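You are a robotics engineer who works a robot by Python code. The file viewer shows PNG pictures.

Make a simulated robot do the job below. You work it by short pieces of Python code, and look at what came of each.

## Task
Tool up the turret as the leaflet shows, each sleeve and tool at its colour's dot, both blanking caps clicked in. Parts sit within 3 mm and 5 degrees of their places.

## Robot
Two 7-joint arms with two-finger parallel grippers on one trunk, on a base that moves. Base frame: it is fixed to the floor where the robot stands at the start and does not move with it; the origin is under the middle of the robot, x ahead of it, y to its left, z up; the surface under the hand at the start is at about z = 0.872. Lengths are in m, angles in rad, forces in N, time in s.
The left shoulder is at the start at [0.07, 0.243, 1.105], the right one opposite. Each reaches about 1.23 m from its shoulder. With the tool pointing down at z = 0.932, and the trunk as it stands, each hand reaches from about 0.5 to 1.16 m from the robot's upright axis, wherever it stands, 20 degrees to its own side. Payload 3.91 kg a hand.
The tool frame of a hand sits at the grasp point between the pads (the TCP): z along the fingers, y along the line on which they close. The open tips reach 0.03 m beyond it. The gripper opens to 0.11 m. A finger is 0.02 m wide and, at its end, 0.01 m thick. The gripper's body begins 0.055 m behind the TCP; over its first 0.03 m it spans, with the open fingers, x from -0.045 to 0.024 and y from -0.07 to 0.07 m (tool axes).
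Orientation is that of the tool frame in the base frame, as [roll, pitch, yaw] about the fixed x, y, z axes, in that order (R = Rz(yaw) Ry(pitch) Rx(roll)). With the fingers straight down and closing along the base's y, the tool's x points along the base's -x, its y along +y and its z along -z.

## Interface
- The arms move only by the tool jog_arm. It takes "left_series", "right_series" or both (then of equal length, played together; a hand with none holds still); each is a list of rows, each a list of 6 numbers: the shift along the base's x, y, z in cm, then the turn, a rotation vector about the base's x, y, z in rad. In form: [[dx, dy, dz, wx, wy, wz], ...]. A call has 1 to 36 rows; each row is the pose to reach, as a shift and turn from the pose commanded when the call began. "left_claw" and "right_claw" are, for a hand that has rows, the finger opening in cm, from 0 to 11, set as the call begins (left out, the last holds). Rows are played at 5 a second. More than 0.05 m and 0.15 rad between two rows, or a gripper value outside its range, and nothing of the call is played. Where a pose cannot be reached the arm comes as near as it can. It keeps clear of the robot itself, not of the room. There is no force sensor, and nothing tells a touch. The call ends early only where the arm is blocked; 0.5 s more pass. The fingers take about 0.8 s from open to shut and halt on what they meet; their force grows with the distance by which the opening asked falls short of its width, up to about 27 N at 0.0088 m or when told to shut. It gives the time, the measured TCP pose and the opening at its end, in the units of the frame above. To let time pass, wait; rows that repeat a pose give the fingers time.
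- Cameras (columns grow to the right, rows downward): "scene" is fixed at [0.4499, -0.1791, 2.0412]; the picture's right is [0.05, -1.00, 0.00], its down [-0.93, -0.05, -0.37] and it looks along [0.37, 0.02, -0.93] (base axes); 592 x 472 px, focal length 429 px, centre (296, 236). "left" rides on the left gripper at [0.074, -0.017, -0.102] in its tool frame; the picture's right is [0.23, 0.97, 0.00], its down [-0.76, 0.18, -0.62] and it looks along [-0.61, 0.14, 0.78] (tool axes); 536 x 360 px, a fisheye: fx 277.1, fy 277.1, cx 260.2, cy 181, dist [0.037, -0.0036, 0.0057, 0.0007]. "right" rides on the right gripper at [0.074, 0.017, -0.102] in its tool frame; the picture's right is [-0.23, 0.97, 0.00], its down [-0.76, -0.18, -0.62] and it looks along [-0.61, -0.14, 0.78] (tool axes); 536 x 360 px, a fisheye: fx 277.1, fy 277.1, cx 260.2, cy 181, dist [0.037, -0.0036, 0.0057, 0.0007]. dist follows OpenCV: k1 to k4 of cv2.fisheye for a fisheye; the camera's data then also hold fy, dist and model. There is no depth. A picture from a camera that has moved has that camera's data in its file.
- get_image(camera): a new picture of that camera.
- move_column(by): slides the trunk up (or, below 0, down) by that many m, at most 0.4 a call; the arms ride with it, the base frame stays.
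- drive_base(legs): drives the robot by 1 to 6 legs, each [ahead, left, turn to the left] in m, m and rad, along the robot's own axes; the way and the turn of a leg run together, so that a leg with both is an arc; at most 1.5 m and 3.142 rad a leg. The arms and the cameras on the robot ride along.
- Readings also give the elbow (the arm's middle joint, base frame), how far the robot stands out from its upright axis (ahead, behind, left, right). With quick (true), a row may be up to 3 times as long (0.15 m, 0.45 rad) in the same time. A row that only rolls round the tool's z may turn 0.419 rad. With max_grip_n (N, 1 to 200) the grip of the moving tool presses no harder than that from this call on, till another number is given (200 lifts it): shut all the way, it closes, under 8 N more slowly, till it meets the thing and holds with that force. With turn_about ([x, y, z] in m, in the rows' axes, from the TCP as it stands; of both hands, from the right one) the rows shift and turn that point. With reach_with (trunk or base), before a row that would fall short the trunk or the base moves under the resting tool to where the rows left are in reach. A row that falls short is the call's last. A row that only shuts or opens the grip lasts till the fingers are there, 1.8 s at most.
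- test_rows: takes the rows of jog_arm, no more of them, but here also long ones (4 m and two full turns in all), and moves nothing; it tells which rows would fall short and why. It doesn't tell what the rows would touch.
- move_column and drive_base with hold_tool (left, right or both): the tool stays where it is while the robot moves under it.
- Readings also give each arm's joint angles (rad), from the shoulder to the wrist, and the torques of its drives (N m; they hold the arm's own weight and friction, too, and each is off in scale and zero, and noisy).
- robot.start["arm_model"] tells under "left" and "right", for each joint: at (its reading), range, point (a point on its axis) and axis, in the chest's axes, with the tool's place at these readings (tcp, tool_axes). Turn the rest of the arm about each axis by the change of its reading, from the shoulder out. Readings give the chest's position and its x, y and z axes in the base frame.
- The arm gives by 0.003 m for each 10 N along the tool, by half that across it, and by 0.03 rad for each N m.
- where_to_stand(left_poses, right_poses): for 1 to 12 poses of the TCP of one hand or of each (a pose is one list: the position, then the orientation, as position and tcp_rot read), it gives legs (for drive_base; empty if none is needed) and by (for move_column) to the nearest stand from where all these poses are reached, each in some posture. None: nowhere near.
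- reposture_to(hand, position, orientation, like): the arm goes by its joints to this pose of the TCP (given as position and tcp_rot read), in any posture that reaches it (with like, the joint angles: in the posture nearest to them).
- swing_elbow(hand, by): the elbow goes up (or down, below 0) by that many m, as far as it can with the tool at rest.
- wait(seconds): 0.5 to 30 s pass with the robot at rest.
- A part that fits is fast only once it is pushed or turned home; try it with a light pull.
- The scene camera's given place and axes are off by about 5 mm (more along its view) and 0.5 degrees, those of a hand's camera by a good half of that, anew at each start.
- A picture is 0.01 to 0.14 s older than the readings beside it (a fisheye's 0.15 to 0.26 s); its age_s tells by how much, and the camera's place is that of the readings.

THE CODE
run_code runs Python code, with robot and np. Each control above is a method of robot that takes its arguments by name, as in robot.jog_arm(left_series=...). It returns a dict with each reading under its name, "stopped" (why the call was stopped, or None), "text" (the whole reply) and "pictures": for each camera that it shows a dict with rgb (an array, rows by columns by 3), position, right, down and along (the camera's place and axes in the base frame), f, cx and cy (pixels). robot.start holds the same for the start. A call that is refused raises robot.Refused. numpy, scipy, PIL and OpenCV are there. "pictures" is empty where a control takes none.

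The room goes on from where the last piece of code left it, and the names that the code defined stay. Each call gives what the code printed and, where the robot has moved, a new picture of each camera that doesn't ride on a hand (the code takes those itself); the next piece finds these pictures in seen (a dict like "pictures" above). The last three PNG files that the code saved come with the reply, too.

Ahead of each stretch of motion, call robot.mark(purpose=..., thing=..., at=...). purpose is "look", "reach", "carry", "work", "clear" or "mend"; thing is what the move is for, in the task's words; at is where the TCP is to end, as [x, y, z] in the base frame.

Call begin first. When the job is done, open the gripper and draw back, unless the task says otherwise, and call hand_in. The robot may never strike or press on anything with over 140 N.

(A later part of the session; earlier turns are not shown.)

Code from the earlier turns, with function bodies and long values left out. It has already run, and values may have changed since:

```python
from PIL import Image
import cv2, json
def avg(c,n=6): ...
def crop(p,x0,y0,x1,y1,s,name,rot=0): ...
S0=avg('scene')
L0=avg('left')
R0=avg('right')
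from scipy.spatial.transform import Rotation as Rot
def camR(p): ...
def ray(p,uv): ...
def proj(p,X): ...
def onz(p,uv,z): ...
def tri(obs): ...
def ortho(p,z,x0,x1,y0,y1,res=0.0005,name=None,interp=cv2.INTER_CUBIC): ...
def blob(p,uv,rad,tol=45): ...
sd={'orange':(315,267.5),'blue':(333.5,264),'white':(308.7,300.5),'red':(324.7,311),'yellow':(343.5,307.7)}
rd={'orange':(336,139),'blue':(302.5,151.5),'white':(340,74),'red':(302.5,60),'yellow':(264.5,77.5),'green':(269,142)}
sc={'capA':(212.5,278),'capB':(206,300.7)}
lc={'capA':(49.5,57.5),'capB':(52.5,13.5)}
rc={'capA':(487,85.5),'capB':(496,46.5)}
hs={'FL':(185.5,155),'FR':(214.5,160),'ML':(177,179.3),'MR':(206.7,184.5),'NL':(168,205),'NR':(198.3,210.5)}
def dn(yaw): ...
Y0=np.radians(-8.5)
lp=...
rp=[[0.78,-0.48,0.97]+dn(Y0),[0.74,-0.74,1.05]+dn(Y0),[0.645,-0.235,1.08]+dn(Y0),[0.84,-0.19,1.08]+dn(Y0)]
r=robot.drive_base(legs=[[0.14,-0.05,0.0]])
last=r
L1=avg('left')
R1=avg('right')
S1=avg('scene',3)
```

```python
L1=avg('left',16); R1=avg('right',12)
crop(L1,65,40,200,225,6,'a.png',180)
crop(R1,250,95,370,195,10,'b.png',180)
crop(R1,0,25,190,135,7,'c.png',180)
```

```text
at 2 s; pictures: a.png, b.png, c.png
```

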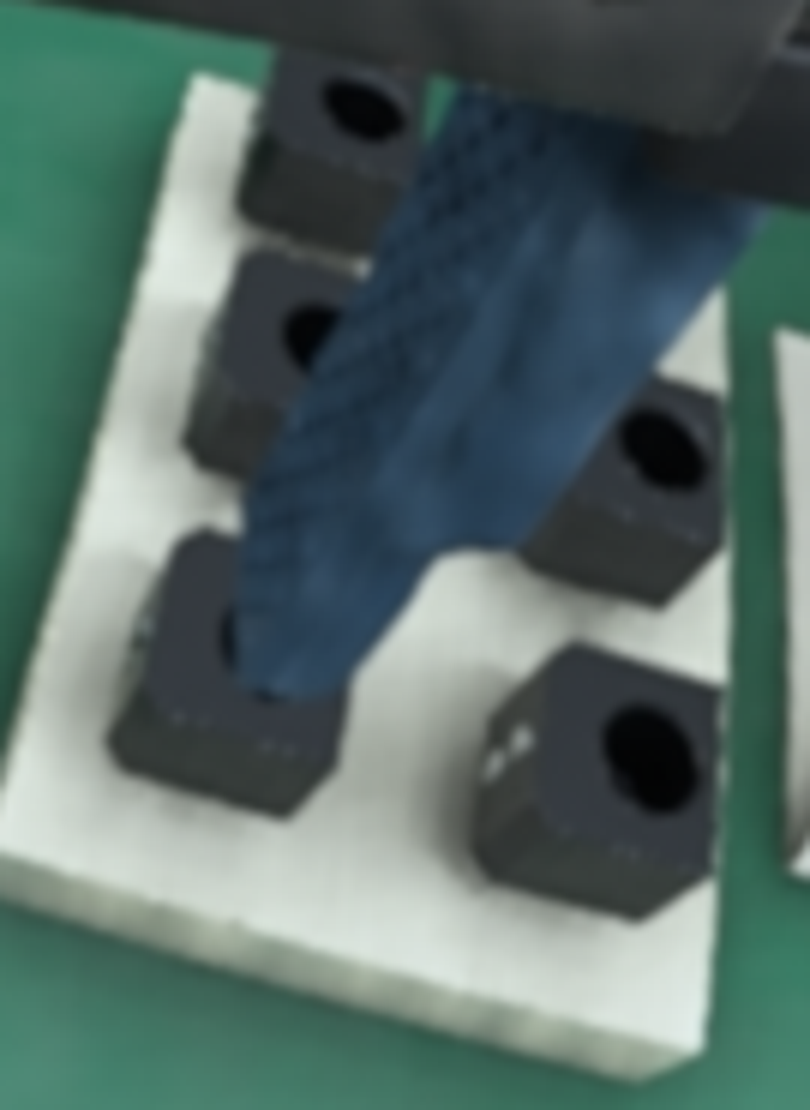

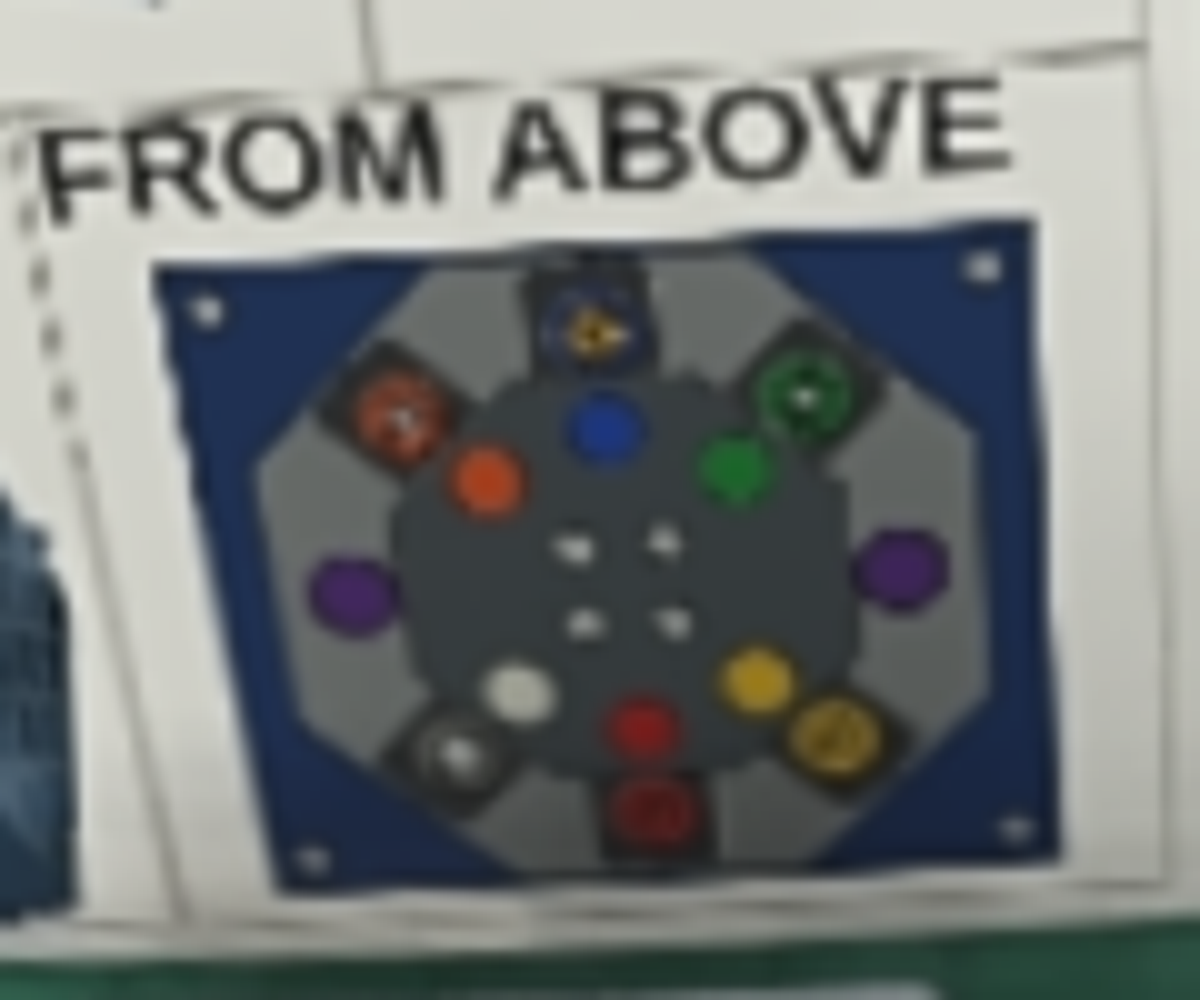

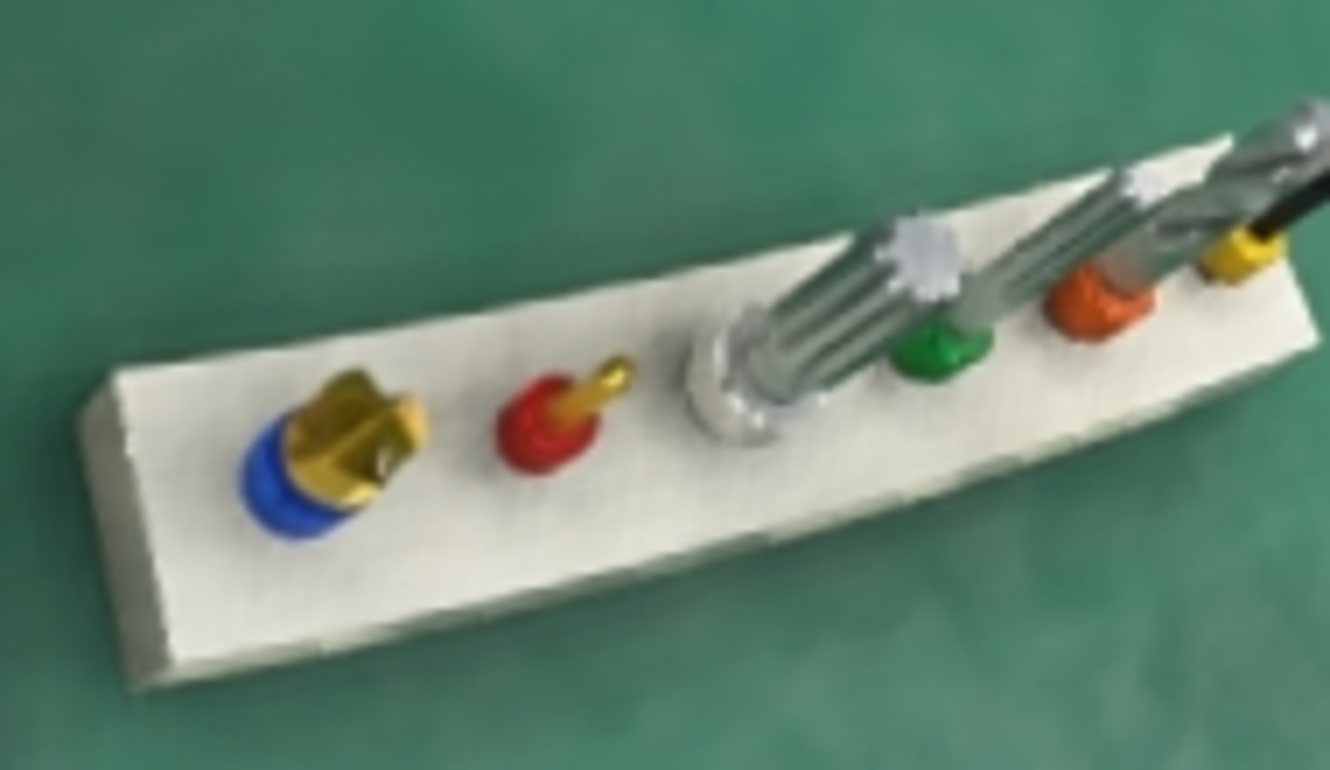

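```python
PSI=np.radians(-8.5)
def Rtool(alpha_deg,psi=None):
    # fingers down, tool x (camera side) at table angle alpha
    a=np.radians(alpha_deg)+(PSI if psi is None else psi)
    return Rot.from_matrix(np.array([[np.cos(a),np.sin(a),0],[np.sin(a),-np.cos(a),0],[0,0,-1]]).T)
def meas(h,r=None):
    r=r or last
    return np.array(r[h+'_position'],float),Rot.from_euler('xyz',r[h+'_tcp_rot'])
cmd={h:list(meas(h)) for h in('left','right')}
def path(h,pts,Rend=None,rot_span=(0,1),blend=0.03,v=0.04,w=0.13,ramp=2.5,dyaw=None,vend=None):
    p0,R0_=cmd[h]
    P=[np.array(p0)]+[np.array(q,float) for q in pts]
    D=[P[0]]
    for i in range(1,len(P)-1):
        b=blend[i-1] if hasattr(blend,'__len__') else blend
        u=P[i-1]-P[i]; t=P[i+1]-P[i]; lu=np.linalg.norm(u); lt=np.linalg.norm(t)
        if lu<1e-6 or lt<1e-6: D.append(P[i]); continue
        a=P[i]+u/lu*min(b,lu*(0.95 if i==1 else 0.5)); c=P[i]+t/lt*min(b,lt*(0.95 if i==len(P)-2 else 0.5))
        for s in np.linspace(0,1,12): D.append((1-s)**2*a+2*s*(1-s)*P[i]+s*s*c)
    D.append(P[-1]); D=np.array(D)
    L=np.r_[0,np.cumsum(np.linalg.norm(np.diff(D,axis=0),axis=1)+1e-9)]
    f=np.linspace(0,1,400); Q=np.array([np.interp(f*L[-1],L,D[:,k]) for k in range(3)]).T
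    rv=np.zeros(3) if Rend is None else (Rend*R0_.inv()).as_rotvec()
    if dyaw is not None and rv[2]*dyaw<0 and abs(dyaw)>1: 
        n=np.linalg.norm(rv); rv=rv*(n-2*np.pi)/n
    g=np.clip((f-rot_span[0])/(rot_span[1]-rot_span[0]),0,1); g=0.5*g+0.5*(3*g*g-2*g**3)
    W=g[:,None]*rv
    c=np.r_[0,np.cumsum(np.maximum(np.linalg.norm(np.diff(Q,axis=0),axis=1)/v,np.linalg.norm(np.diff(W,axis=0),axis=1)/w)+1e-9)]
    return dict(Q=Q-P[0],W=W,c=c,ramp=ramp,n=int(np.ceil(c[-1]+min(ramp,max(c[-1],0.5)))))
def rows_of(pa,n=None):
    n=n or pa['n']; t=np.linspace(0,n,2001); rp=min(pa['ramp'],n/2)
    vel=np.minimum(1,np.minimum(t/rp,(n-t)/rp)); s=np.cumsum(vel); s=(s-s[0])/(s[-1]-s[0])*pa['c'][-1]
    si=np.interp(np.arange(1,n+1),t,s)
    return np.array([[np.interp(x,pa['c'],pa['Q'][:,k])*100 for k in range(3)]+[np.interp(x,pa['c'],pa['W'][:,k]) for k in range(3)] for x in si])
LOG=[]
def play(left=None,right=None,test=False,lc=None,rc=None,quiet=False,**kw):
    global last
    ps={h:p for h,p in(('left',left),('right',right)) if p is not None}
    n=max(p['n'] if isinstance(p,dict) else len(p) for p in ps.values())
    rows={h:(rows_of(p,n) if isinstance(p,dict) else np.array(p,float)) for h,p in ps.items()}
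    a={h+'_series':np.round(r_,5).tolist() for h,r_ in rows.items()}
    if test:
        r=robot.test_rows(**a); print(n,'rows;',r['text']); return
    if lc is not None: a['left_claw']=lc
    if rc is not None: a['right_claw']=rc
    r=robot.jog_arm(**a,**kw); last=r
    for h,r_ in rows.items():
        cmd[h]=[cmd[h][0]+r_[-1,:3]/100,Rot.from_rotvec(r_[-1,3:])*cmd[h][1]]
    LOG.append(({h:(cmd[h][0].copy(),cmd[h][1]) for h in cmd},{k:v for k,v in r.items() if k!='pictures'}))
    if r['stopped']: print('STOPPED',r['stopped'],r['text'])
    if not quiet:
        for h in rows: st(h)
    return r
def st(h):
    p,R=meas(h)
    print(h,'t',last['time_s'],'pos',p,'err mm',np.round((p-cmd[h][0])*1e3,1),'rot mrad',np.round((R*cmd[h][1].inv()).as_rotvec()*1e3,1),'w',last[h+'_width'],'\n   q',last[h+'_joint angles'],'tau',last[h+'_joint torques'],'chest z',last['chest position'][2])
# right hand parking pose: camera sees the turret from the side
Rpark=Rot.from_euler('z',-30,degrees=True)*Rot.from_euler('x',30,degrees=True)*Rtool(180,0)
ppark=np.array([0.655,-0.545,0.995])
def nomcam(h,p,R):
    s=-1 if h=='left' else 1
    M=R.as_matrix(); q=dict(L0 if h=='left' else R0)
    q['position']=p+M@np.array([0.074,0.017*s,-0.102]); q['right']=M@np.array([-0.227*s,0.9739,0]); q['down']=M@np.array([-0.763,-0.1778*s,-0.6214]); q['along']=M@np.array([-0.6052,-0.141*s,0.7835]); return q
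q=nomcam('right',ppark,Rpark); print(q['position'])
hol=np.array([[0.75+0.105*np.cos(PSI+k*np.pi/4),-0.25+0.105*np.sin(PSI+k*np.pi/4),0.92] for k in range(8)])
print(np.c_[proj(q,hol),proj(q,hol+[0,0,0.05])].round())
pl=path('left',[[0.79,0.12,1.07],[0.774,0.071,1.0]],Rtool(90),blend=0.08)
pr=path('right',[[0.68,-0.52,1.10],ppark],Rpark,blend=0.08)
play(pl,pr,test=True)
```

```text
[ 0.5728 -0.5394  1.0918]
[[ 452.   54.  486.   62.]
 [ 470.   10.  502.   15.]
 [ 469.  -46.  504.  -45.]
 [ 448.  -95.  488. -100.]
 [ 412. -108.  458. -117.]
 [ 387.  -60.  437.  -66.]
 [ 395.   23.  441.   28.]
 [ 424.   65.  462.   75.]]
16 rows; every row is in reach
at 2 s; pictures: scene
```

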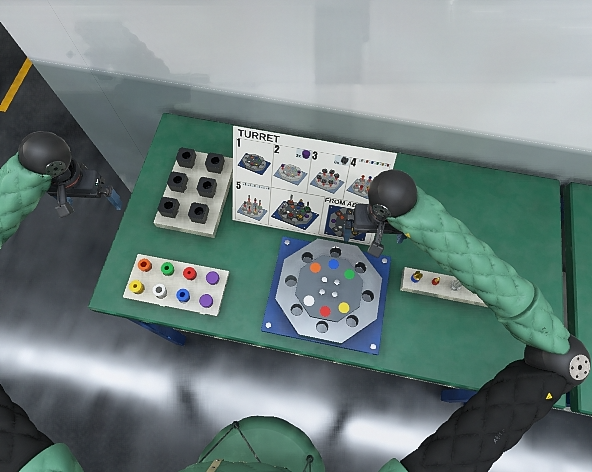

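```python
mask=np.full((360,536),255,np.uint8)
for poly in ([(310,290),(335,290),(355,340),(300,485),(195,485),(250,360)],[(725,208),(755,205),(790,250),(820,250),(900,380),(800,400),(728,275)],[(170,485),(930,372),(1072,600),(1072,720),(90,720)]):
    cv2.fillPoly(mask,[(np.array(poly)/2).astype(np.int32)],0)
mask[0]=0;mask[:,0]=0;mask[:,-1]=0
sdf=cv2.distanceTransform(mask,cv2.DIST_L2,5)-cv2.distanceTransform(255-mask,cv2.DIST_L2,5)
from scipy.ndimage import map_coordinates
from scipy.optimize import minimize
pts=np.r_[hol,hol+[0,0,0.03],hol+[0,0,0.06]]
hp=np.array([[0,.065,.03],[0,-.065,.03],[-.045,.07,-.055],[-.045,-.07,-.055],[.024,.07,-.055],[.024,-.07,-.055],[.095,.017,-.102],[0,0,-.19]])
toolsxy=np.array([[0.80-0.009*i,-0.48-0.05*i] for i in range(6)])
def cost(x,show=False):
    p=x[:3]; R=Rot.from_rotvec(x[3:])*Rtool(180,0); q=nomcam('right',p,R); uv=proj(q,pts)
    uc=np.clip(uv,0,[535,359]); m=map_coordinates(sdf,[uc[:,1],uc[:,0]],order=1)-np.linalg.norm(uv-uc,axis=1)
    H=p+R.apply(hp); dr=np.linalg.norm(H[:,:2]-[0.75,-0.25],axis=1)
    dt=np.linalg.norm(H[:,None,:2]-toolsxy[None],axis=2).min(1)
    d=q['position']-[0.75,-0.25,0.93]; el=np.degrees(np.arcsin(d[2]/np.linalg.norm(d)))
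    c=(np.maximum(0,14-m)**2).sum()/100+(np.maximum(0,0.245-dr)**2).sum()*1e5+(np.minimum(np.maximum(0,0.06-dt),np.maximum(0,1.04-H[:,2]))**2).sum()*1e5+np.maximum(0,0.93-H[:,2]).sum()*1e3+np.linalg.norm(d)*20+np.linalg.norm(x[3:])*1.0+max(0,el-28)*0.2+np.maximum(0,H[:,1]+0.42).sum()*200+max(0,0.5-H[-1,0])*100
    if show: print(np.round(x,3),'c',round(c,2),'minmargin',m.min().round(),'dist',np.linalg.norm(d).round(3),'el',round(el),'cam',q['position'],'wrist',H[-1])
    return c
rng=np.random.default_rng(0); res=[]
for i in range(14):
    x0=np.r_[ppark+rng.normal(0,0.03,3),rng.normal([0.7,-0.4,0.2],0.4)]
    o=minimize(cost,x0,method='Nelder-Mead',options=dict(maxfev=1200,adaptive=True)); res.append((o.fun,o.x))
res.sort(key=lambda a:a[0])
for f,x in res[:7]: cost(x,True)
```

```text
[ 0.609 -0.475  0.982  1.008 -0.597  0.519] c 9.18 minmargin 18.0 dist 0.395 el 8 cam [ 0.5222 -0.5678  0.9839] wrist [ 0.5678 -0.6442  1.0588]
[ 0.666 -0.549  0.993  0.337 -1.177  0.405] c 9.2 minmargin 14.0 dist 0.395 el 4 cam [ 0.5505 -0.5901  0.9602] wrist [ 0.5108 -0.6358  1.0594]
[ 0.62  -0.512  0.975  0.708 -0.771  0.345] c 9.23 minmargin 14.0 dist 0.406 el 7 cam [ 0.5088 -0.5733  0.9795] wrist [ 0.5226 -0.6441  1.0706]
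[ 0.588 -0.494  0.991  0.862 -0.584  0.058] c 9.35 minmargin 12.0 dist 0.413 el 12 cam [ 0.4734 -0.5438  1.0166] wrist [ 0.5    -0.6327  1.0866]
[ 0.634 -0.51   0.994  0.97  -0.328  0.344] c 9.35 minmargin 14.0 dist 0.413 el 14 cam [ 0.5485 -0.5972  1.029 ] wrist [ 0.6119 -0.6701  1.0936]
[ 0.664 -0.502  1.     0.864 -1.14   1.001] c 9.39 minmargin 14.0 dist 0.382 el 3 cam [ 0.6085 -0.6044  0.9505] wrist [ 0.6057 -0.6778  1.0406]
[ 0.584 -0.481  0.997  1.189 -0.488 -0.084] c 9.49 minmargin 14.0 dist 0.41 el 12 cam [ 0.4731 -0.5397  1.0176] wrist [ 0.5066 -0.6459  1.0508]
at 2 s; pictures: none, as the robot has not moved
```

```python
def cost2(x):
    q=nomcam('right',x[:3],Rot.from_rotvec(x[3:])*Rtool(180,0)); d=q['position']-[0.75,-0.25,0.93]; el=np.degrees(np.arcsin(d[2]/np.linalg.norm(d)))
    return cost(x)+max(0,21-el)*0.3+np.linalg.norm(x[3:])*1.0
res2=[]
for f,x in res[:5]:
    o=minimize(cost2,x,method='Nelder-Mead',options=dict(maxfev=2500,adaptive=True)); res2.append((o.fun,o.x))
res2.sort(key=lambda a:a[0])
for f,x in res2: cost(x,True)
x=res2[0][1]; ppark=x[:3]; Rpark=Rot.from_rotvec(x[3:])*Rtool(180,0)
pl=path('left',[[0.79,0.12,1.07],[0.774,0.071,1.0]],Rtool(90),blend=0.08)
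pr=path('right',[[0.68,-0.47,1.11],ppark],Rpark,blend=0.08)
play(pl,pr,test=True)
```

```text
[ 0.577 -0.488  1.04   0.75  -0.455  0.076] c 9.49 minmargin 14.0 dist 0.43 el 21 cam [ 0.4689 -0.5371  1.0843] wrist [ 0.5066 -0.6157  1.1611]
[ 0.597 -0.485  1.045  0.765 -0.437  0.367] c 9.47 minmargin 14.0 dist 0.426 el 21 cam [ 0.5012 -0.5599  1.0826] wrist [ 0.5506 -0.6236  1.1663]
[ 0.623 -0.501  1.039  0.885 -0.281  0.397] c 9.53 minmargin 14.0 dist 0.426 el 21 cam [ 0.5421 -0.5889  1.0826] wrist [ 0.6091 -0.6521  1.1534]
[ 0.617 -0.495  1.061  0.59  -0.64   0.597] c 9.58 minmargin 14.0 dist 0.426 el 21 cam [ 0.5204 -0.5745  1.0826] wrist [ 0.5475 -0.6205  1.1859]
[ 0.653 -0.534  1.096  0.018 -1.058  0.636] c 9.79 minmargin 12.0 dist 0.426 el 21 cam [ 0.5379 -0.5868  1.0828] wrist [ 0.5    -0.5926  1.1925]
16 rows; every row is in reach
at 2 s; pictures: scene
```

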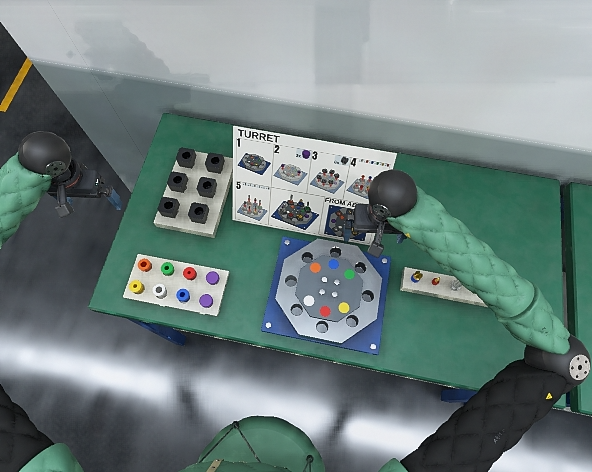

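```python
x=res2[2][1]; ppark=x[:3]; Rpark=Rot.from_rotvec(x[3:])*Rtool(180,0)
pl=path('left',[[0.79,0.12,1.07],[0.774,0.071,1.0]],Rtool(90),blend=0.08)
pr=path('right',[[0.68,-0.47,1.11],ppark],Rpark,blend=0.08)
robot.mark(purpose='reach',thing='first blanking cap',at=[0.774,0.071,0.92])
play(pl,pr,lc=5.2)
V={'S0':S0,'S1':S1,'L0':L0,'R0':R0,'L1':L1,'R1':R1}
def snap(c,name,n=8):
    for i in range(2): robot.get_image(camera=c)
    p=avg(c,n); p['cam']=c
    if c!='scene': p['tcp'],p['R']=meas(c); p['cmd']=(cmd[c][0].copy(),cmd[c][1]); p['w']=last[c+'_width']
    V[name]=p; return p
for k in V: V[k]['cam']={'S':'scene','L':'left','R':'right'}[k[0]]
L2=snap('left','L2'); R2=snap('right','R2')
crop(L2,0,0,536,360,2,'a.png'); crop(R2,0,0,536,360,2,'b.png')
for p in (L2,R2): print(p['R'].inv().apply(p['position']-p['tcp']),p['R'].inv().apply(camR(p).T))
```

```text
left t 9.5 pos [0.7712 0.0706 1.0009] err mm [-2.8 -0.4  0.9] rot mrad [2.2 1.3 2.6] w 0.0522 
   q [1.581, 0.778, -1.396, 2.135, 1.67, -1.719, -0.36] tau [30.31, -0.98, 16.91, -3.28, 0.12, 0.19, 0.11] chest z 1.1057
right t 9.5 pos [ 0.6203 -0.4999  1.0402] err mm [-2.9  1.5  1.6] rot mrad [ 0.4  1.  -2.4] w 0.11 
   q [2.683, 1.916, -2.344, 2.236, -0.881, 1.449, -2.993] tau [17.82, -27.27, 18.87, 0.96, 0.55, -0.33, 0.41] chest z 1.1057
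[ 0.0739 -0.0178 -0.1036] [[ 0.2251  0.9743 -0.    ]
 [-0.7618  0.176  -0.6234]
 [-0.6074  0.1404  0.7819]]
[ 0.0745  0.0212 -0.1026] [[-0.2278  0.9737  0.0003]
 [-0.7611 -0.1779 -0.6238]
 [-0.6073 -0.1423  0.7816]]
at 10 s; pictures: scene, a.png, b.png
```

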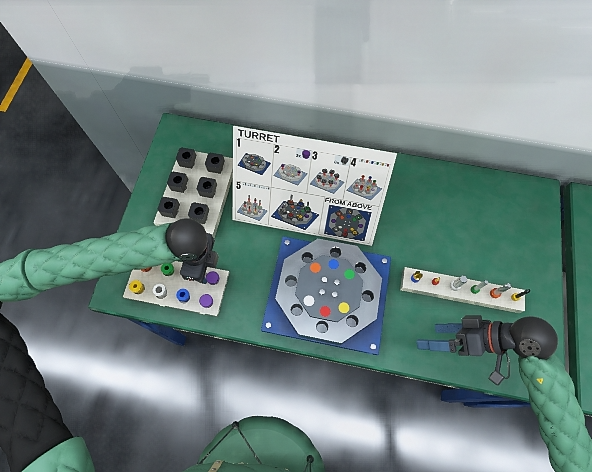

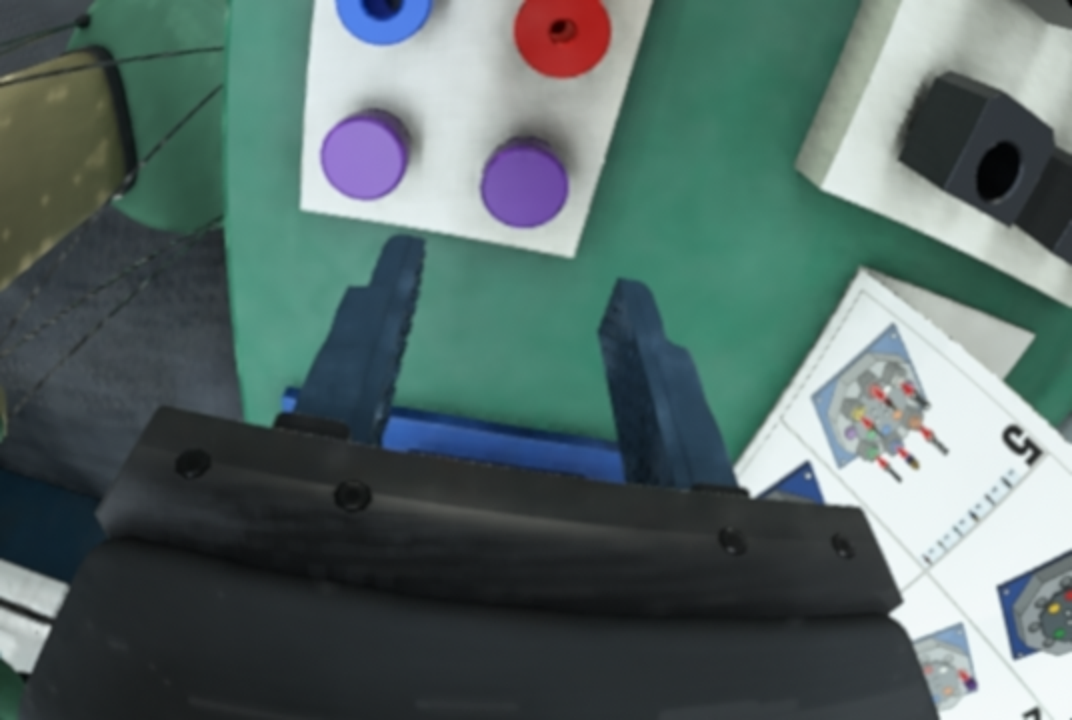

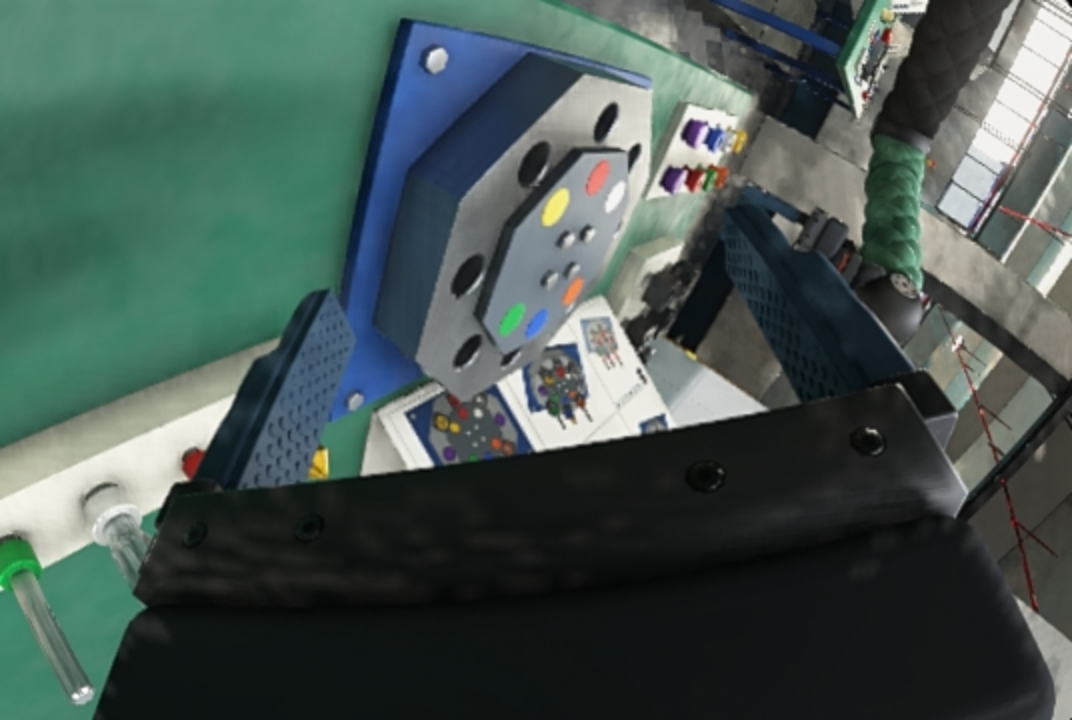

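```python
print(last['text'])
for i in range(3):
    for c in('left','right'):
        p=robot.get_image(camera=c)['pictures'][c]; print(c,p['position'],p['along'])
def upright(p,target,f=900,W=900,H=600,name=None):
    z=np.array(target,float)-p['position']; z/=np.linalg.norm(z); x=np.cross(z,[0,0,1.]); x/=np.linalg.norm(x); y=np.cross(z,x)
    u,v=np.meshgrid(np.arange(W)-W/2,np.arange(H)-H/2)
    d=z+u[...,None]/f*x+v[...,None]/f*y
    uv=proj(p,p['position']+d.reshape(-1,3)).astype(np.float32)
    im=cv2.remap(p['rgb'],uv[:,0].reshape(H,W),uv[:,1].reshape(H,W),cv2.INTER_CUBIC)
    if name: Image.fromarray(im).save(name)
    return im,dict(position=p['position'],right=x,down=y,along=z,f=f,cx=W/2,cy=H/2,rgb=im)
upright(R2,[0.75,-0.25,0.95],1400,1200,800,'a.png');
upright(L2,[0.98,0.13,0.92],1400,900,700,'b.png');
```

```text
time_s: 9.5
left_position: [0.7712, 0.0706, 1.0009]
left_tcp_rot: [-3.14, -0.002, 1.425]
left_width: 0.0522
left_joint angles: [1.581, 0.778, -1.396, 2.135, 1.67, -1.719, -0.36]
left_joint torques: [30.31, -0.98, 16.91, -3.28, 0.12, 0.19, 0.11]
left_elbow: [0.6247, 0.5463, 1.1169]
right_position: [0.6203, -0.4999, 1.0402]
right_tcp_rot: [2.289, 0.407, -2.903]
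right_width: 0.11
right_joint angles: [2.683, 1.916, -2.344, 2.236, -0.881, 1.449, -2.993]
right_joint torques: [17.82, -27.27, 18.87, 0.96, 0.55, -0.33, 0.41]
right_elbow: [0.1727, -0.809, 0.9536]
left joints allow a turn about the tool's z of: [2.618, -3.316]
right joints allow a turn about the tool's z of: [6.109, 0.0]
trunk travel left (down, up): [-0.55, 0.39]
robot x, y, heading: [0.146, -0.0506, 0.008]
stands out: [0.684, 0.27, 0.678, 0.852]
chest position: [0.1524, -0.0534, 1.1057]
chest axes: [[1.0, 0.0048, -0.0064], [-0.0048, 1.0, 0.0023], [0.0064, -0.0022, 1.0]]
left [0.7645 0.1461 1.1047] [ 0.0496 -0.6196 -0.7833]
right [ 0.5367 -0.5854  1.0874] [ 0.664   0.6708 -0.3303]
left [0.7645 0.1461 1.1047] [ 0.0496 -0.6196 -0.7833]
right [ 0.5367 -0.5854  1.0874] [ 0.664   0.6708 -0.3303]
left [0.7645 0.1461 1.1047] [ 0.0496 -0.6196 -0.7833]
right [ 0.5367 -0.5854  1.0874] [ 0.664   0.6708 -0.3303]
at 10 s; pictures: a.png, b.png
```

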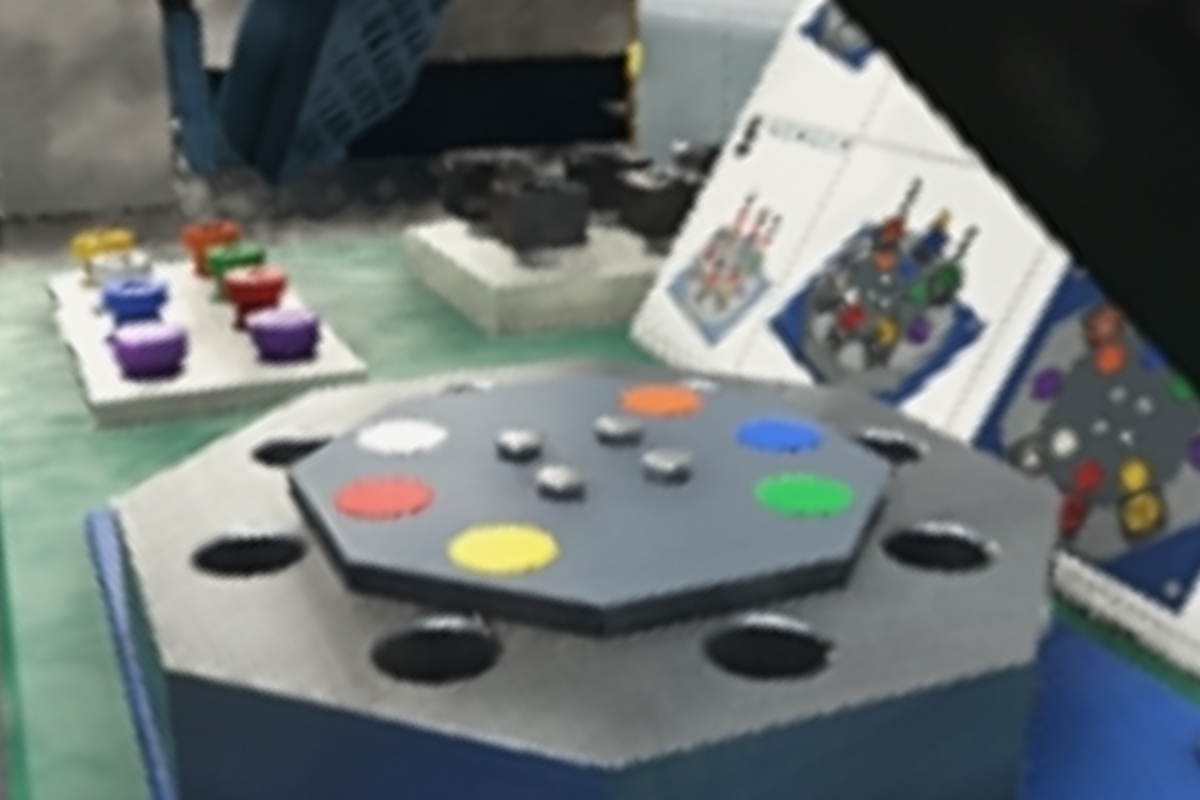

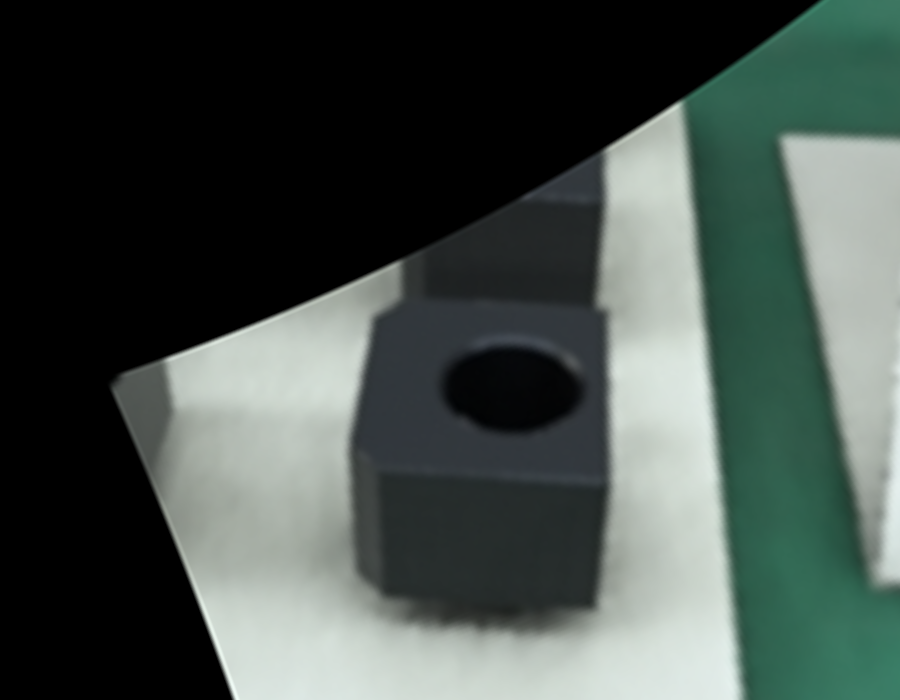

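```python
def adj(p,d):
    # d: shift (base axes) and small turn (base axes)
    q=dict(p); M=Rot.from_rotvec(d[3:]).as_matrix()@camR(p)
    q['position']=p['position']+d[:3]; q['right'],q['down'],q['along']=M.T; return q
def mount(p,m):
    R=camR(p); return adj(p,np.r_[R@m[:3],R@m[3:]])
def edges(p,X,T,search=3.0,sig=None,chan=None):
    im=p.setdefault('f32',p['rgb'].astype(np.float32))
    uv=proj(p,X); t=proj(p,X+T*1e-4)-uv; t/=np.linalg.norm(t,axis=1)[:,None]+1e-12; n=np.c_[t[:,1],-t[:,0]]
    s=np.arange(-search-1.5,search+1.51,0.25); prof=0
    for o in(-0.7,0,0.7):
        g=(uv[:,None]+n[:,None]*s[None,:,None]+t[:,None]*o).astype(np.float32)
        prof=prof+cv2.remap(im,g[...,0],g[...,1],cv2.INTER_CUBIC,borderMode=cv2.BORDER_REPLICATE)/3
    from scipy.ndimage import gaussian_filter1d
    gr=gaussian_filter1d(prof,2.0,axis=1,order=1,mode='nearest')*4
    G=np.linalg.norm(gr,axis=2) if chan is None else np.abs(gr@np.array(chan,float))
    pk=np.zeros_like(G,bool); pk[:,1:-1]=(G[:,1:-1]>=G[:,:-2])&(G[:,1:-1]>G[:,2:]); pk&=(np.abs(s)<=search)[None]
    sc=np.where(pk,G*np.exp(-0.5*(s/(sig or search))**2),-1); i=sc.argmax(1); ok=sc.max(1)>0; i=np.clip(i,1,len(s)-2); k=np.arange(len(X))
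    a,b,c=G[k,i-1],G[k,i],G[k,i+1]; off=s[i]+0.25*np.clip(0.5*(a-c)/np.minimum(a-2*b+c,-1e-9),-1,1)
    e=uv+n*off[:,None]; H,W=im.shape[:2]
    ok&=(e[:,0]>3)&(e[:,0]<W-4)&(e[:,1]>3)&(e[:,1]<H-4)
    return e,n,b,ok
def circ(c,r,N=40,a0=0,a1=2*np.pi):
    a=a0+(np.arange(N)+0.5)/N*(a1-a0)
    return np.c_[c[0]+r*np.cos(a),c[1]+r*np.sin(a),np.full(N,c[2])],np.c_[-np.sin(a),np.cos(a),np.zeros(N)]
ST={'blue':0,'orange':45,'capL':90,'white':135,'red':180,'yellow':225,'capR':270,'green':315}
TK=['x','y','yaw','zh','zr','rd','rdot','rh','rhole','ah','ar']
T0=np.array([0.749,-0.251,PSI,0.932,0.924,0.0685,0.014,0.105,0.015,0.0865,0.14])
def tmodel(T):
    x,y,yaw,zh,zr,rd,rdot,rh,rhole,ah,ar=T; X=[];Tn=[];lab=[]
    for k,a in ST.items():
        a=np.radians(a)+yaw; u=np.array([np.cos(a),np.sin(a),0]); t=np.array([-u[1],u[0],0])
        if k[:3]!='cap':
            A,B=circ([x+rd*u[0],y+rd*u[1],zh],rdot,32); X.append(A);Tn.append(B);lab+=['dot']*32
        A,B=circ([x+rh*u[0],y+rh*u[1],zr],rhole,32); X.append(A);Tn.append(B);lab+=['hole']*32
        for ap,z,l,N in((ah,zh,'hub',12),(ar,zr,'ring',20)):
            s=np.linspace(-0.88,0.88,N)*ap*np.tan(np.pi/8)
            X.append(np.array([x,y,z])+ap*u+s[:,None]*t);Tn.append(np.tile(t,(N,1)));lab+=[l]*N
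    return np.vstack(X),np.vstack(Tn),np.array(lab)
def overlay(p,X,name,s=3,box=None,E=None,col=(255,0,255)):
    uv=proj(p,X); H,W=p['rgb'].shape[:2]
    if box is None:
        box=[int(max(0,uv[:,0].min()-15)),int(max(0,uv[:,1].min()-15)),int(min(W,uv[:,0].max()+15)),int(min(H,uv[:,1].max()+15))]
    x0,y0,x1,y1=box
    im=cv2.resize(p['rgb'][y0:y1,x0:x1],None,fx=s,fy=s,interpolation=cv2.INTER_CUBIC)
    for P_,c in((uv,col),(E,(0,255,0))):
        if P_ is None: continue
        for u,v in P_: cv2.circle(im,(int(round(((u-x0+.5)*s-.5)*8)),int(round(((v-y0+.5)*s-.5)*8))),8,c,-1,cv2.LINE_AA,3)
    if name: Image.fromarray(im).save(name)
    return im
X,Tn,lab=tmodel(T0)
overlay(R0,X,'a.png',4);overlay(R2,X,'b.png',5);overlay(S1,X,'c.png',7);
```

```text
at 10 s; pictures: a.png, b.png, c.png
```

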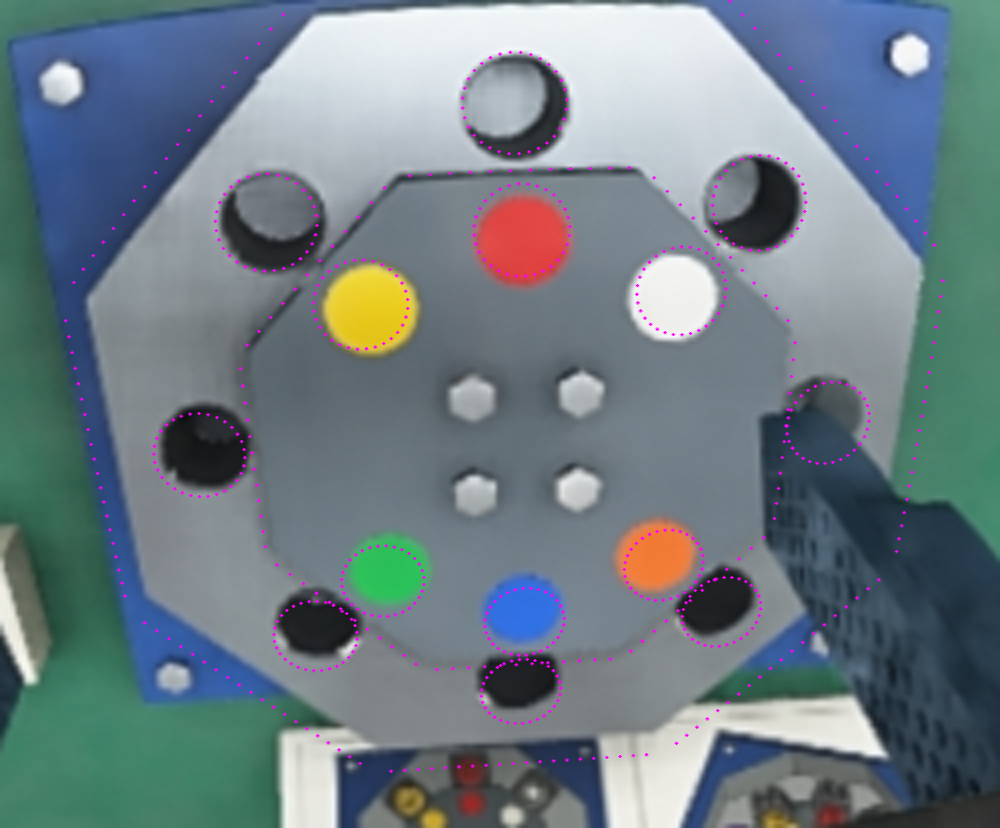

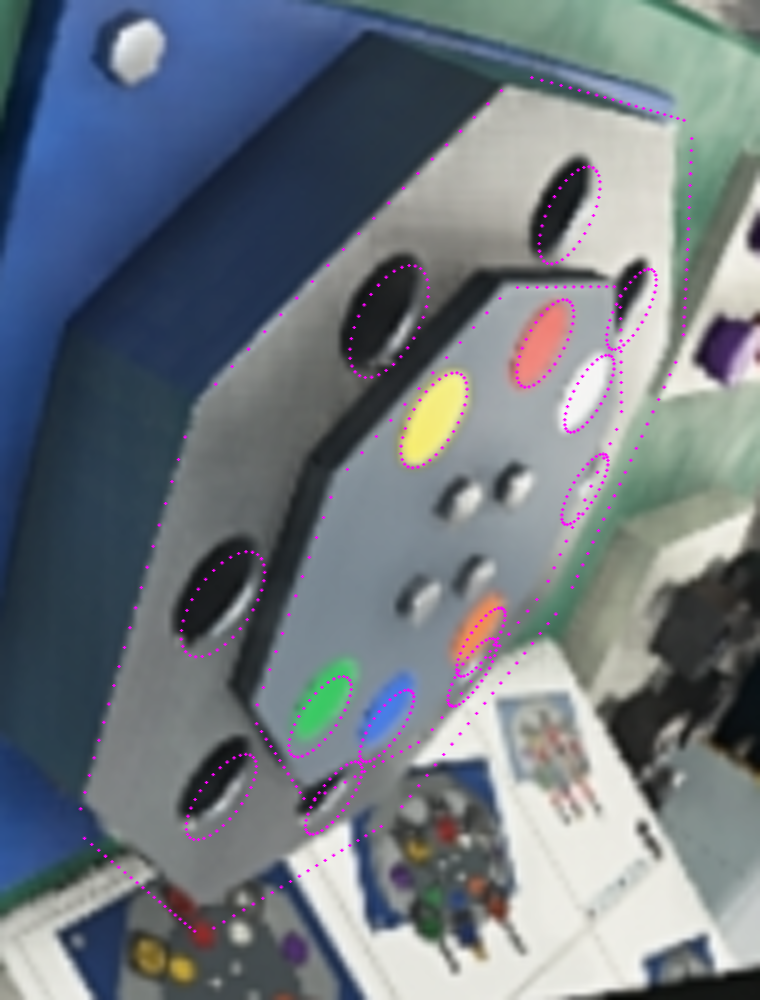

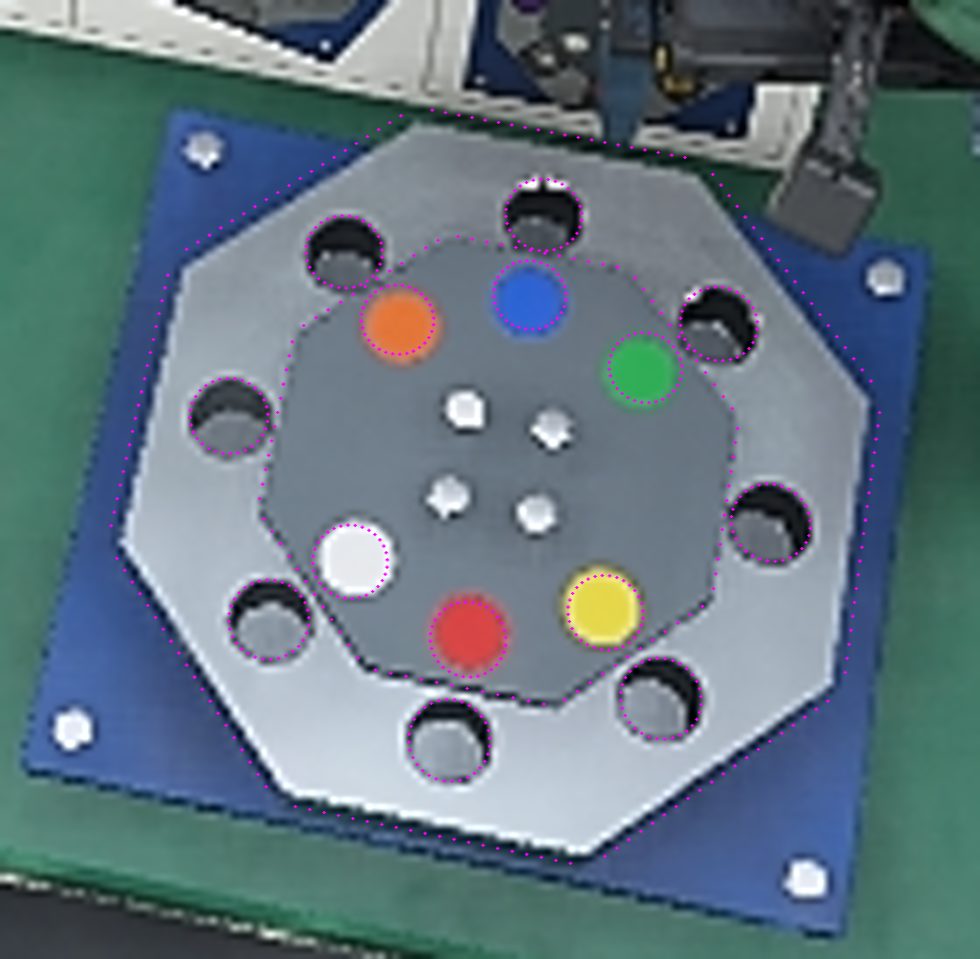

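```python
BODY={'left':np.array([(0,270),(45,250),(78,200),(300,222),(436,250),(536,330),(536,360),(0,360)]),
      'right':np.array([(0,330),(60,290),(84,238),(250,215),(468,182),(490,250),(536,300),(536,360),(0,360)])}
def camtool(h):
    return nomcam(h,np.zeros(3),Rot.identity())
def hullmask(m,uv):
    uv=uv[np.isfinite(uv).all(1)]
    cv2.fillConvexPoly(m,cv2.convexHull(np.round(np.clip(uv,-2000,2000)).astype(np.int32)),1)
def occl(p,occ=(),fingers=True):
    H,W=p['rgb'].shape[:2]; m=np.zeros((H,W),np.uint8)
    if p['cam']!='scene':
        cv2.fillPoly(m,[BODY[p['cam']].astype(np.int32)],1); ct=mount(camtool(p['cam']),getm(p['cam'])); w=p.get('w',0.11)/2
        if fingers:
          for s in(-1,1):
            pts_=[[x,s*(w+y),z] for z,xx,yy in((0.031,0.009,0.008),(0.0,0.012,0.017),(-0.055,0.016,0.025)) for x in(-xx,xx) for y in(-0.001,yy)]
            hullmask(m,proj(ct,pts_))
        m=cv2.dilate(m,np.ones((9,9),np.uint8))
    m2=np.zeros_like(m)
    for o in occ: hullmask(m2,proj(p,o))
    for poly in p.get('polys',[]): cv2.fillPoly(m2,[np.array(poly,np.int32)],1)
    return m|cv2.dilate(m2,np.ones((5,5),np.uint8))
P={}; PRI={}
def par(k,v,s):
    P[k]=float(v); PRI[k]=(float(v),s)
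for k,v in zip(TK,[0.749,-0.251,PSI,0.932,0.922,0.0665,0.0145,0.105,0.015,0.0865,0.136]): par('T'+k,v,0.05)
for c,(a,b) in {'left':(0.002,0.003),'right':(0.002,0.003),'scene':(0.006,0.008)}.items():
    for i in range(6): par(f'm{c}{i}',0,a if i<3 else b)
def getm(c,P_=None): P_=P_ or P; return np.array([P_[f'm{c}{i}'] for i in range(6)])
def cam(n,P_=None):
    P_=P_ or P; p=V[n]; q=mount(p,getm(p['cam'],P_))
    if f'v{n}_0' in P_: q=adj(q,np.array([P_[f'v{n}_{i}'] for i in range(6)]))
    return q
def addview(n,sp=0.001,sr=0.002):
    V[n]['f32']=V[n]['rgb'].astype(np.float32)
    if V[n]['cam']!='scene':
        for i in range(6): par(f'v{n}_{i}',0,sp if i<3 else sr)
for n in V: addview(n)
V['S1']['polys']=[[(345,170),(420,170),(420,258),(345,240)]]
SIG={'dot':0.25,'hole':0.8,'hub':0.7,'ring':0.5}
def f_turret(P_): return tmodel([P_['T'+k] for k in TK])[:2]
TLAB=tmodel(T0)[2]
def vis_turret(q,X):
    # hidden by the hub, or the hub's near-side edges
    t=(P['Tzh']-X[:,2])/(q['position'][2]-X[:,2]); Y=X+(q['position']-X)*t[:,None]
    a=P['Tyaw']+np.arange(8)*np.pi/4; d=((Y[:,:2]-[P['Tx'],P['Ty']])@np.array([np.cos(a),np.sin(a)])).max(1)
    return ~((X[:,2]<P['Tzh']-1e-4)&(d<P['Tah']+0.002))
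F={'turret':dict(f=f_turret,keys=['T'+k for k in TK],sig=np.array([SIG[l] for l in TLAB]),vis=vis_turret)}
def addcircle(name,c,r,zkey=None,rkey=None,sig=0.4,N=40,s=0.03):
    zkey=zkey or name+'z'; rkey=rkey or name+'r'
    par(name+'x',c[0],s); par(name+'y',c[1],s)
    if zkey not in P: par(zkey,c[2],s)
    if rkey not in P: par(rkey,r,0.01)
    F[name]=dict(f=lambda P_:circ([P_[name+'x'],P_[name+'y'],P_[zkey]],P_[rkey],N),keys=[name+'x',name+'y',zkey,rkey],sig=np.full(N,sig))
OBS={}
def observe(n,feats,search=3,occ=None,minG=4,fingers=True):
    q=cam(n); m=occl(q,V[n].get('occ',()) if occ is None else occ,fingers)
    for k in feats:
        f=F[k]; X,T=f['f'](P); e,nr,g,ok=edges(q,X,T,search,chan=f.get('chan'))
        ui=np.clip(np.round(e).astype(int),0,[m.shape[1]-1,m.shape[0]-1])
        ok&=(m[ui[:,1],ui[:,0]]==0)&(g>minG)
        if 'vis' in f: ok&=f['vis'](q,X)
        OBS[n,k]=(np.where(ok)[0],e[ok],nr[ok])
def resid(P_,keys):
    cs={}; fs={}; out=[]
    for n,k in keys:
        if n not in cs: cs[n]=cam(n,P_)
        if k not in fs: fs[k]=F[k]['f'](P_)[0]
        i,e,nr=OBS[n,k]
        out.append(((proj(cs[n],fs[k][i])-e)*nr).sum(1)/F[k]['sig'][i] if len(i) else np.zeros(0))
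    return out
def deps(n,k):
    return set(F[k]['keys'])|{f"m{V[n]['cam']}{i}" for i in range(6)}|({f'v{n}_{i}' for i in range(6)} if V[n]['cam']!='scene' else set())
def solve(keys=None,free=None,it=5,show=False):
    keys=[k for k in (keys or list(OBS)) if len(OBS[k][0])]
    dp=[deps(*k) for k in keys]; al=sorted(set().union(*dp))
    fr=[a for a in al if free is None or free(a)]
    for t in range(it):
        r0=resid(P,keys); off=np.r_[0,np.cumsum([len(r) for r in r0])]; r=np.concatenate(r0); J=np.zeros((len(r),len(fr)))
        for j,a in enumerate(fr):
            ii=[i for i in range(len(keys)) if a in dp[i]]; Q=dict(P); Q[a]+=1e-6
            for i,x in zip(ii,resid(Q,[keys[i] for i in ii])): J[off[i]:off[i+1],j]=(x-r0[i])/1e-6
        w=1/(1+(r/1.5)**2)*0.4
        ps=np.array([PRI[a][1] for a in fr]); pm=np.array([P[a]-PRI[a][0] for a in fr])
        H=J.T@(J*w[:,None])+np.diag(1/ps**2); d=-np.linalg.solve(H,J.T@(w*r)+pm/ps**2)
        for a,x in zip(fr,d): P[a]+=x
    global SD; SD=dict(zip(fr,np.sqrt(np.diag(np.linalg.inv(H)))))
    if show:
        for k,x in zip(keys,resid(P,keys)): print(k,len(x),'med px %.2f'%np.median(np.abs(x*F[k[1]]['sig'][OBS[k][0]])),end='; ')
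        print()
def showfit(n,name,s=4,feats=None,box=None):
    ks=[k for (m,k) in OBS if m==n and (feats is None or k in feats)]
    return overlay(cam(n),np.vstack([F[k]['f'](P)[0] for k in ks]),name,s,box,np.vstack([OBS[n,k][1] for k in ks]))
def pv(*ks): print('  '.join('%s=%.2f(%.2f)'%(k,P[k]*1e3,SD.get(k,0)*1e3) for k in ks))
def pview(n): print(n,np.round([P[f'v{n}_{i}']*1e3 for i in range(6)],1))
for s in(5,4,3,2,2):
    for n in('S1','R0','R1','R2'): observe(n,['turret'],s if n!='S1' else min(s,2))
    solve()
solve(show=True); pv(*['T'+k for k in TK])
for n in('R0','R1','R2'): pview(n)
print(getm('right')*1e3,getm('scene')*1e3)
showfit('R0','a.png');showfit('R2','b.png',5);showfit('R1','c.png',4,box=[180,0,440,110]);
```

```text
('S1', 'turret') 676 med px 0.11; ('R0', 'turret') 598 med px 0.18; ('R1', 'turret') 306 med px 0.12; ('R2', 'turret') 614 med px 0.25; 
Tx=751.44(1.95)  Ty=-252.82(1.38)  Tyaw=-150.59(2.25)  Tzh=929.25(1.39)  Tzr=918.52(1.40)  Trd=65.76(0.26)  Trdot=13.91(0.06)  Trh=104.50(0.43)  Trhole=15.67(0.11)  Tah=86.41(0.36)  Tar=135.44(0.53)
R0 [-0.2 -0.1 -0.2 -0.1 -1.7  0.1]
R1 [-0.7  0.7  0.8  1.5  0.2 -0.7]
R2 [ 0.9 -0.6 -0.5 -1.8 -2.3 -0.8]
[-2.016   0.6358 -2.9003 -6.212   0.5228 -2.1814] [1.6403 0.2539 3.4406 1.7519 0.2775 1.9245]
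at 10 s; pictures: a.png, b.png, c.png
```

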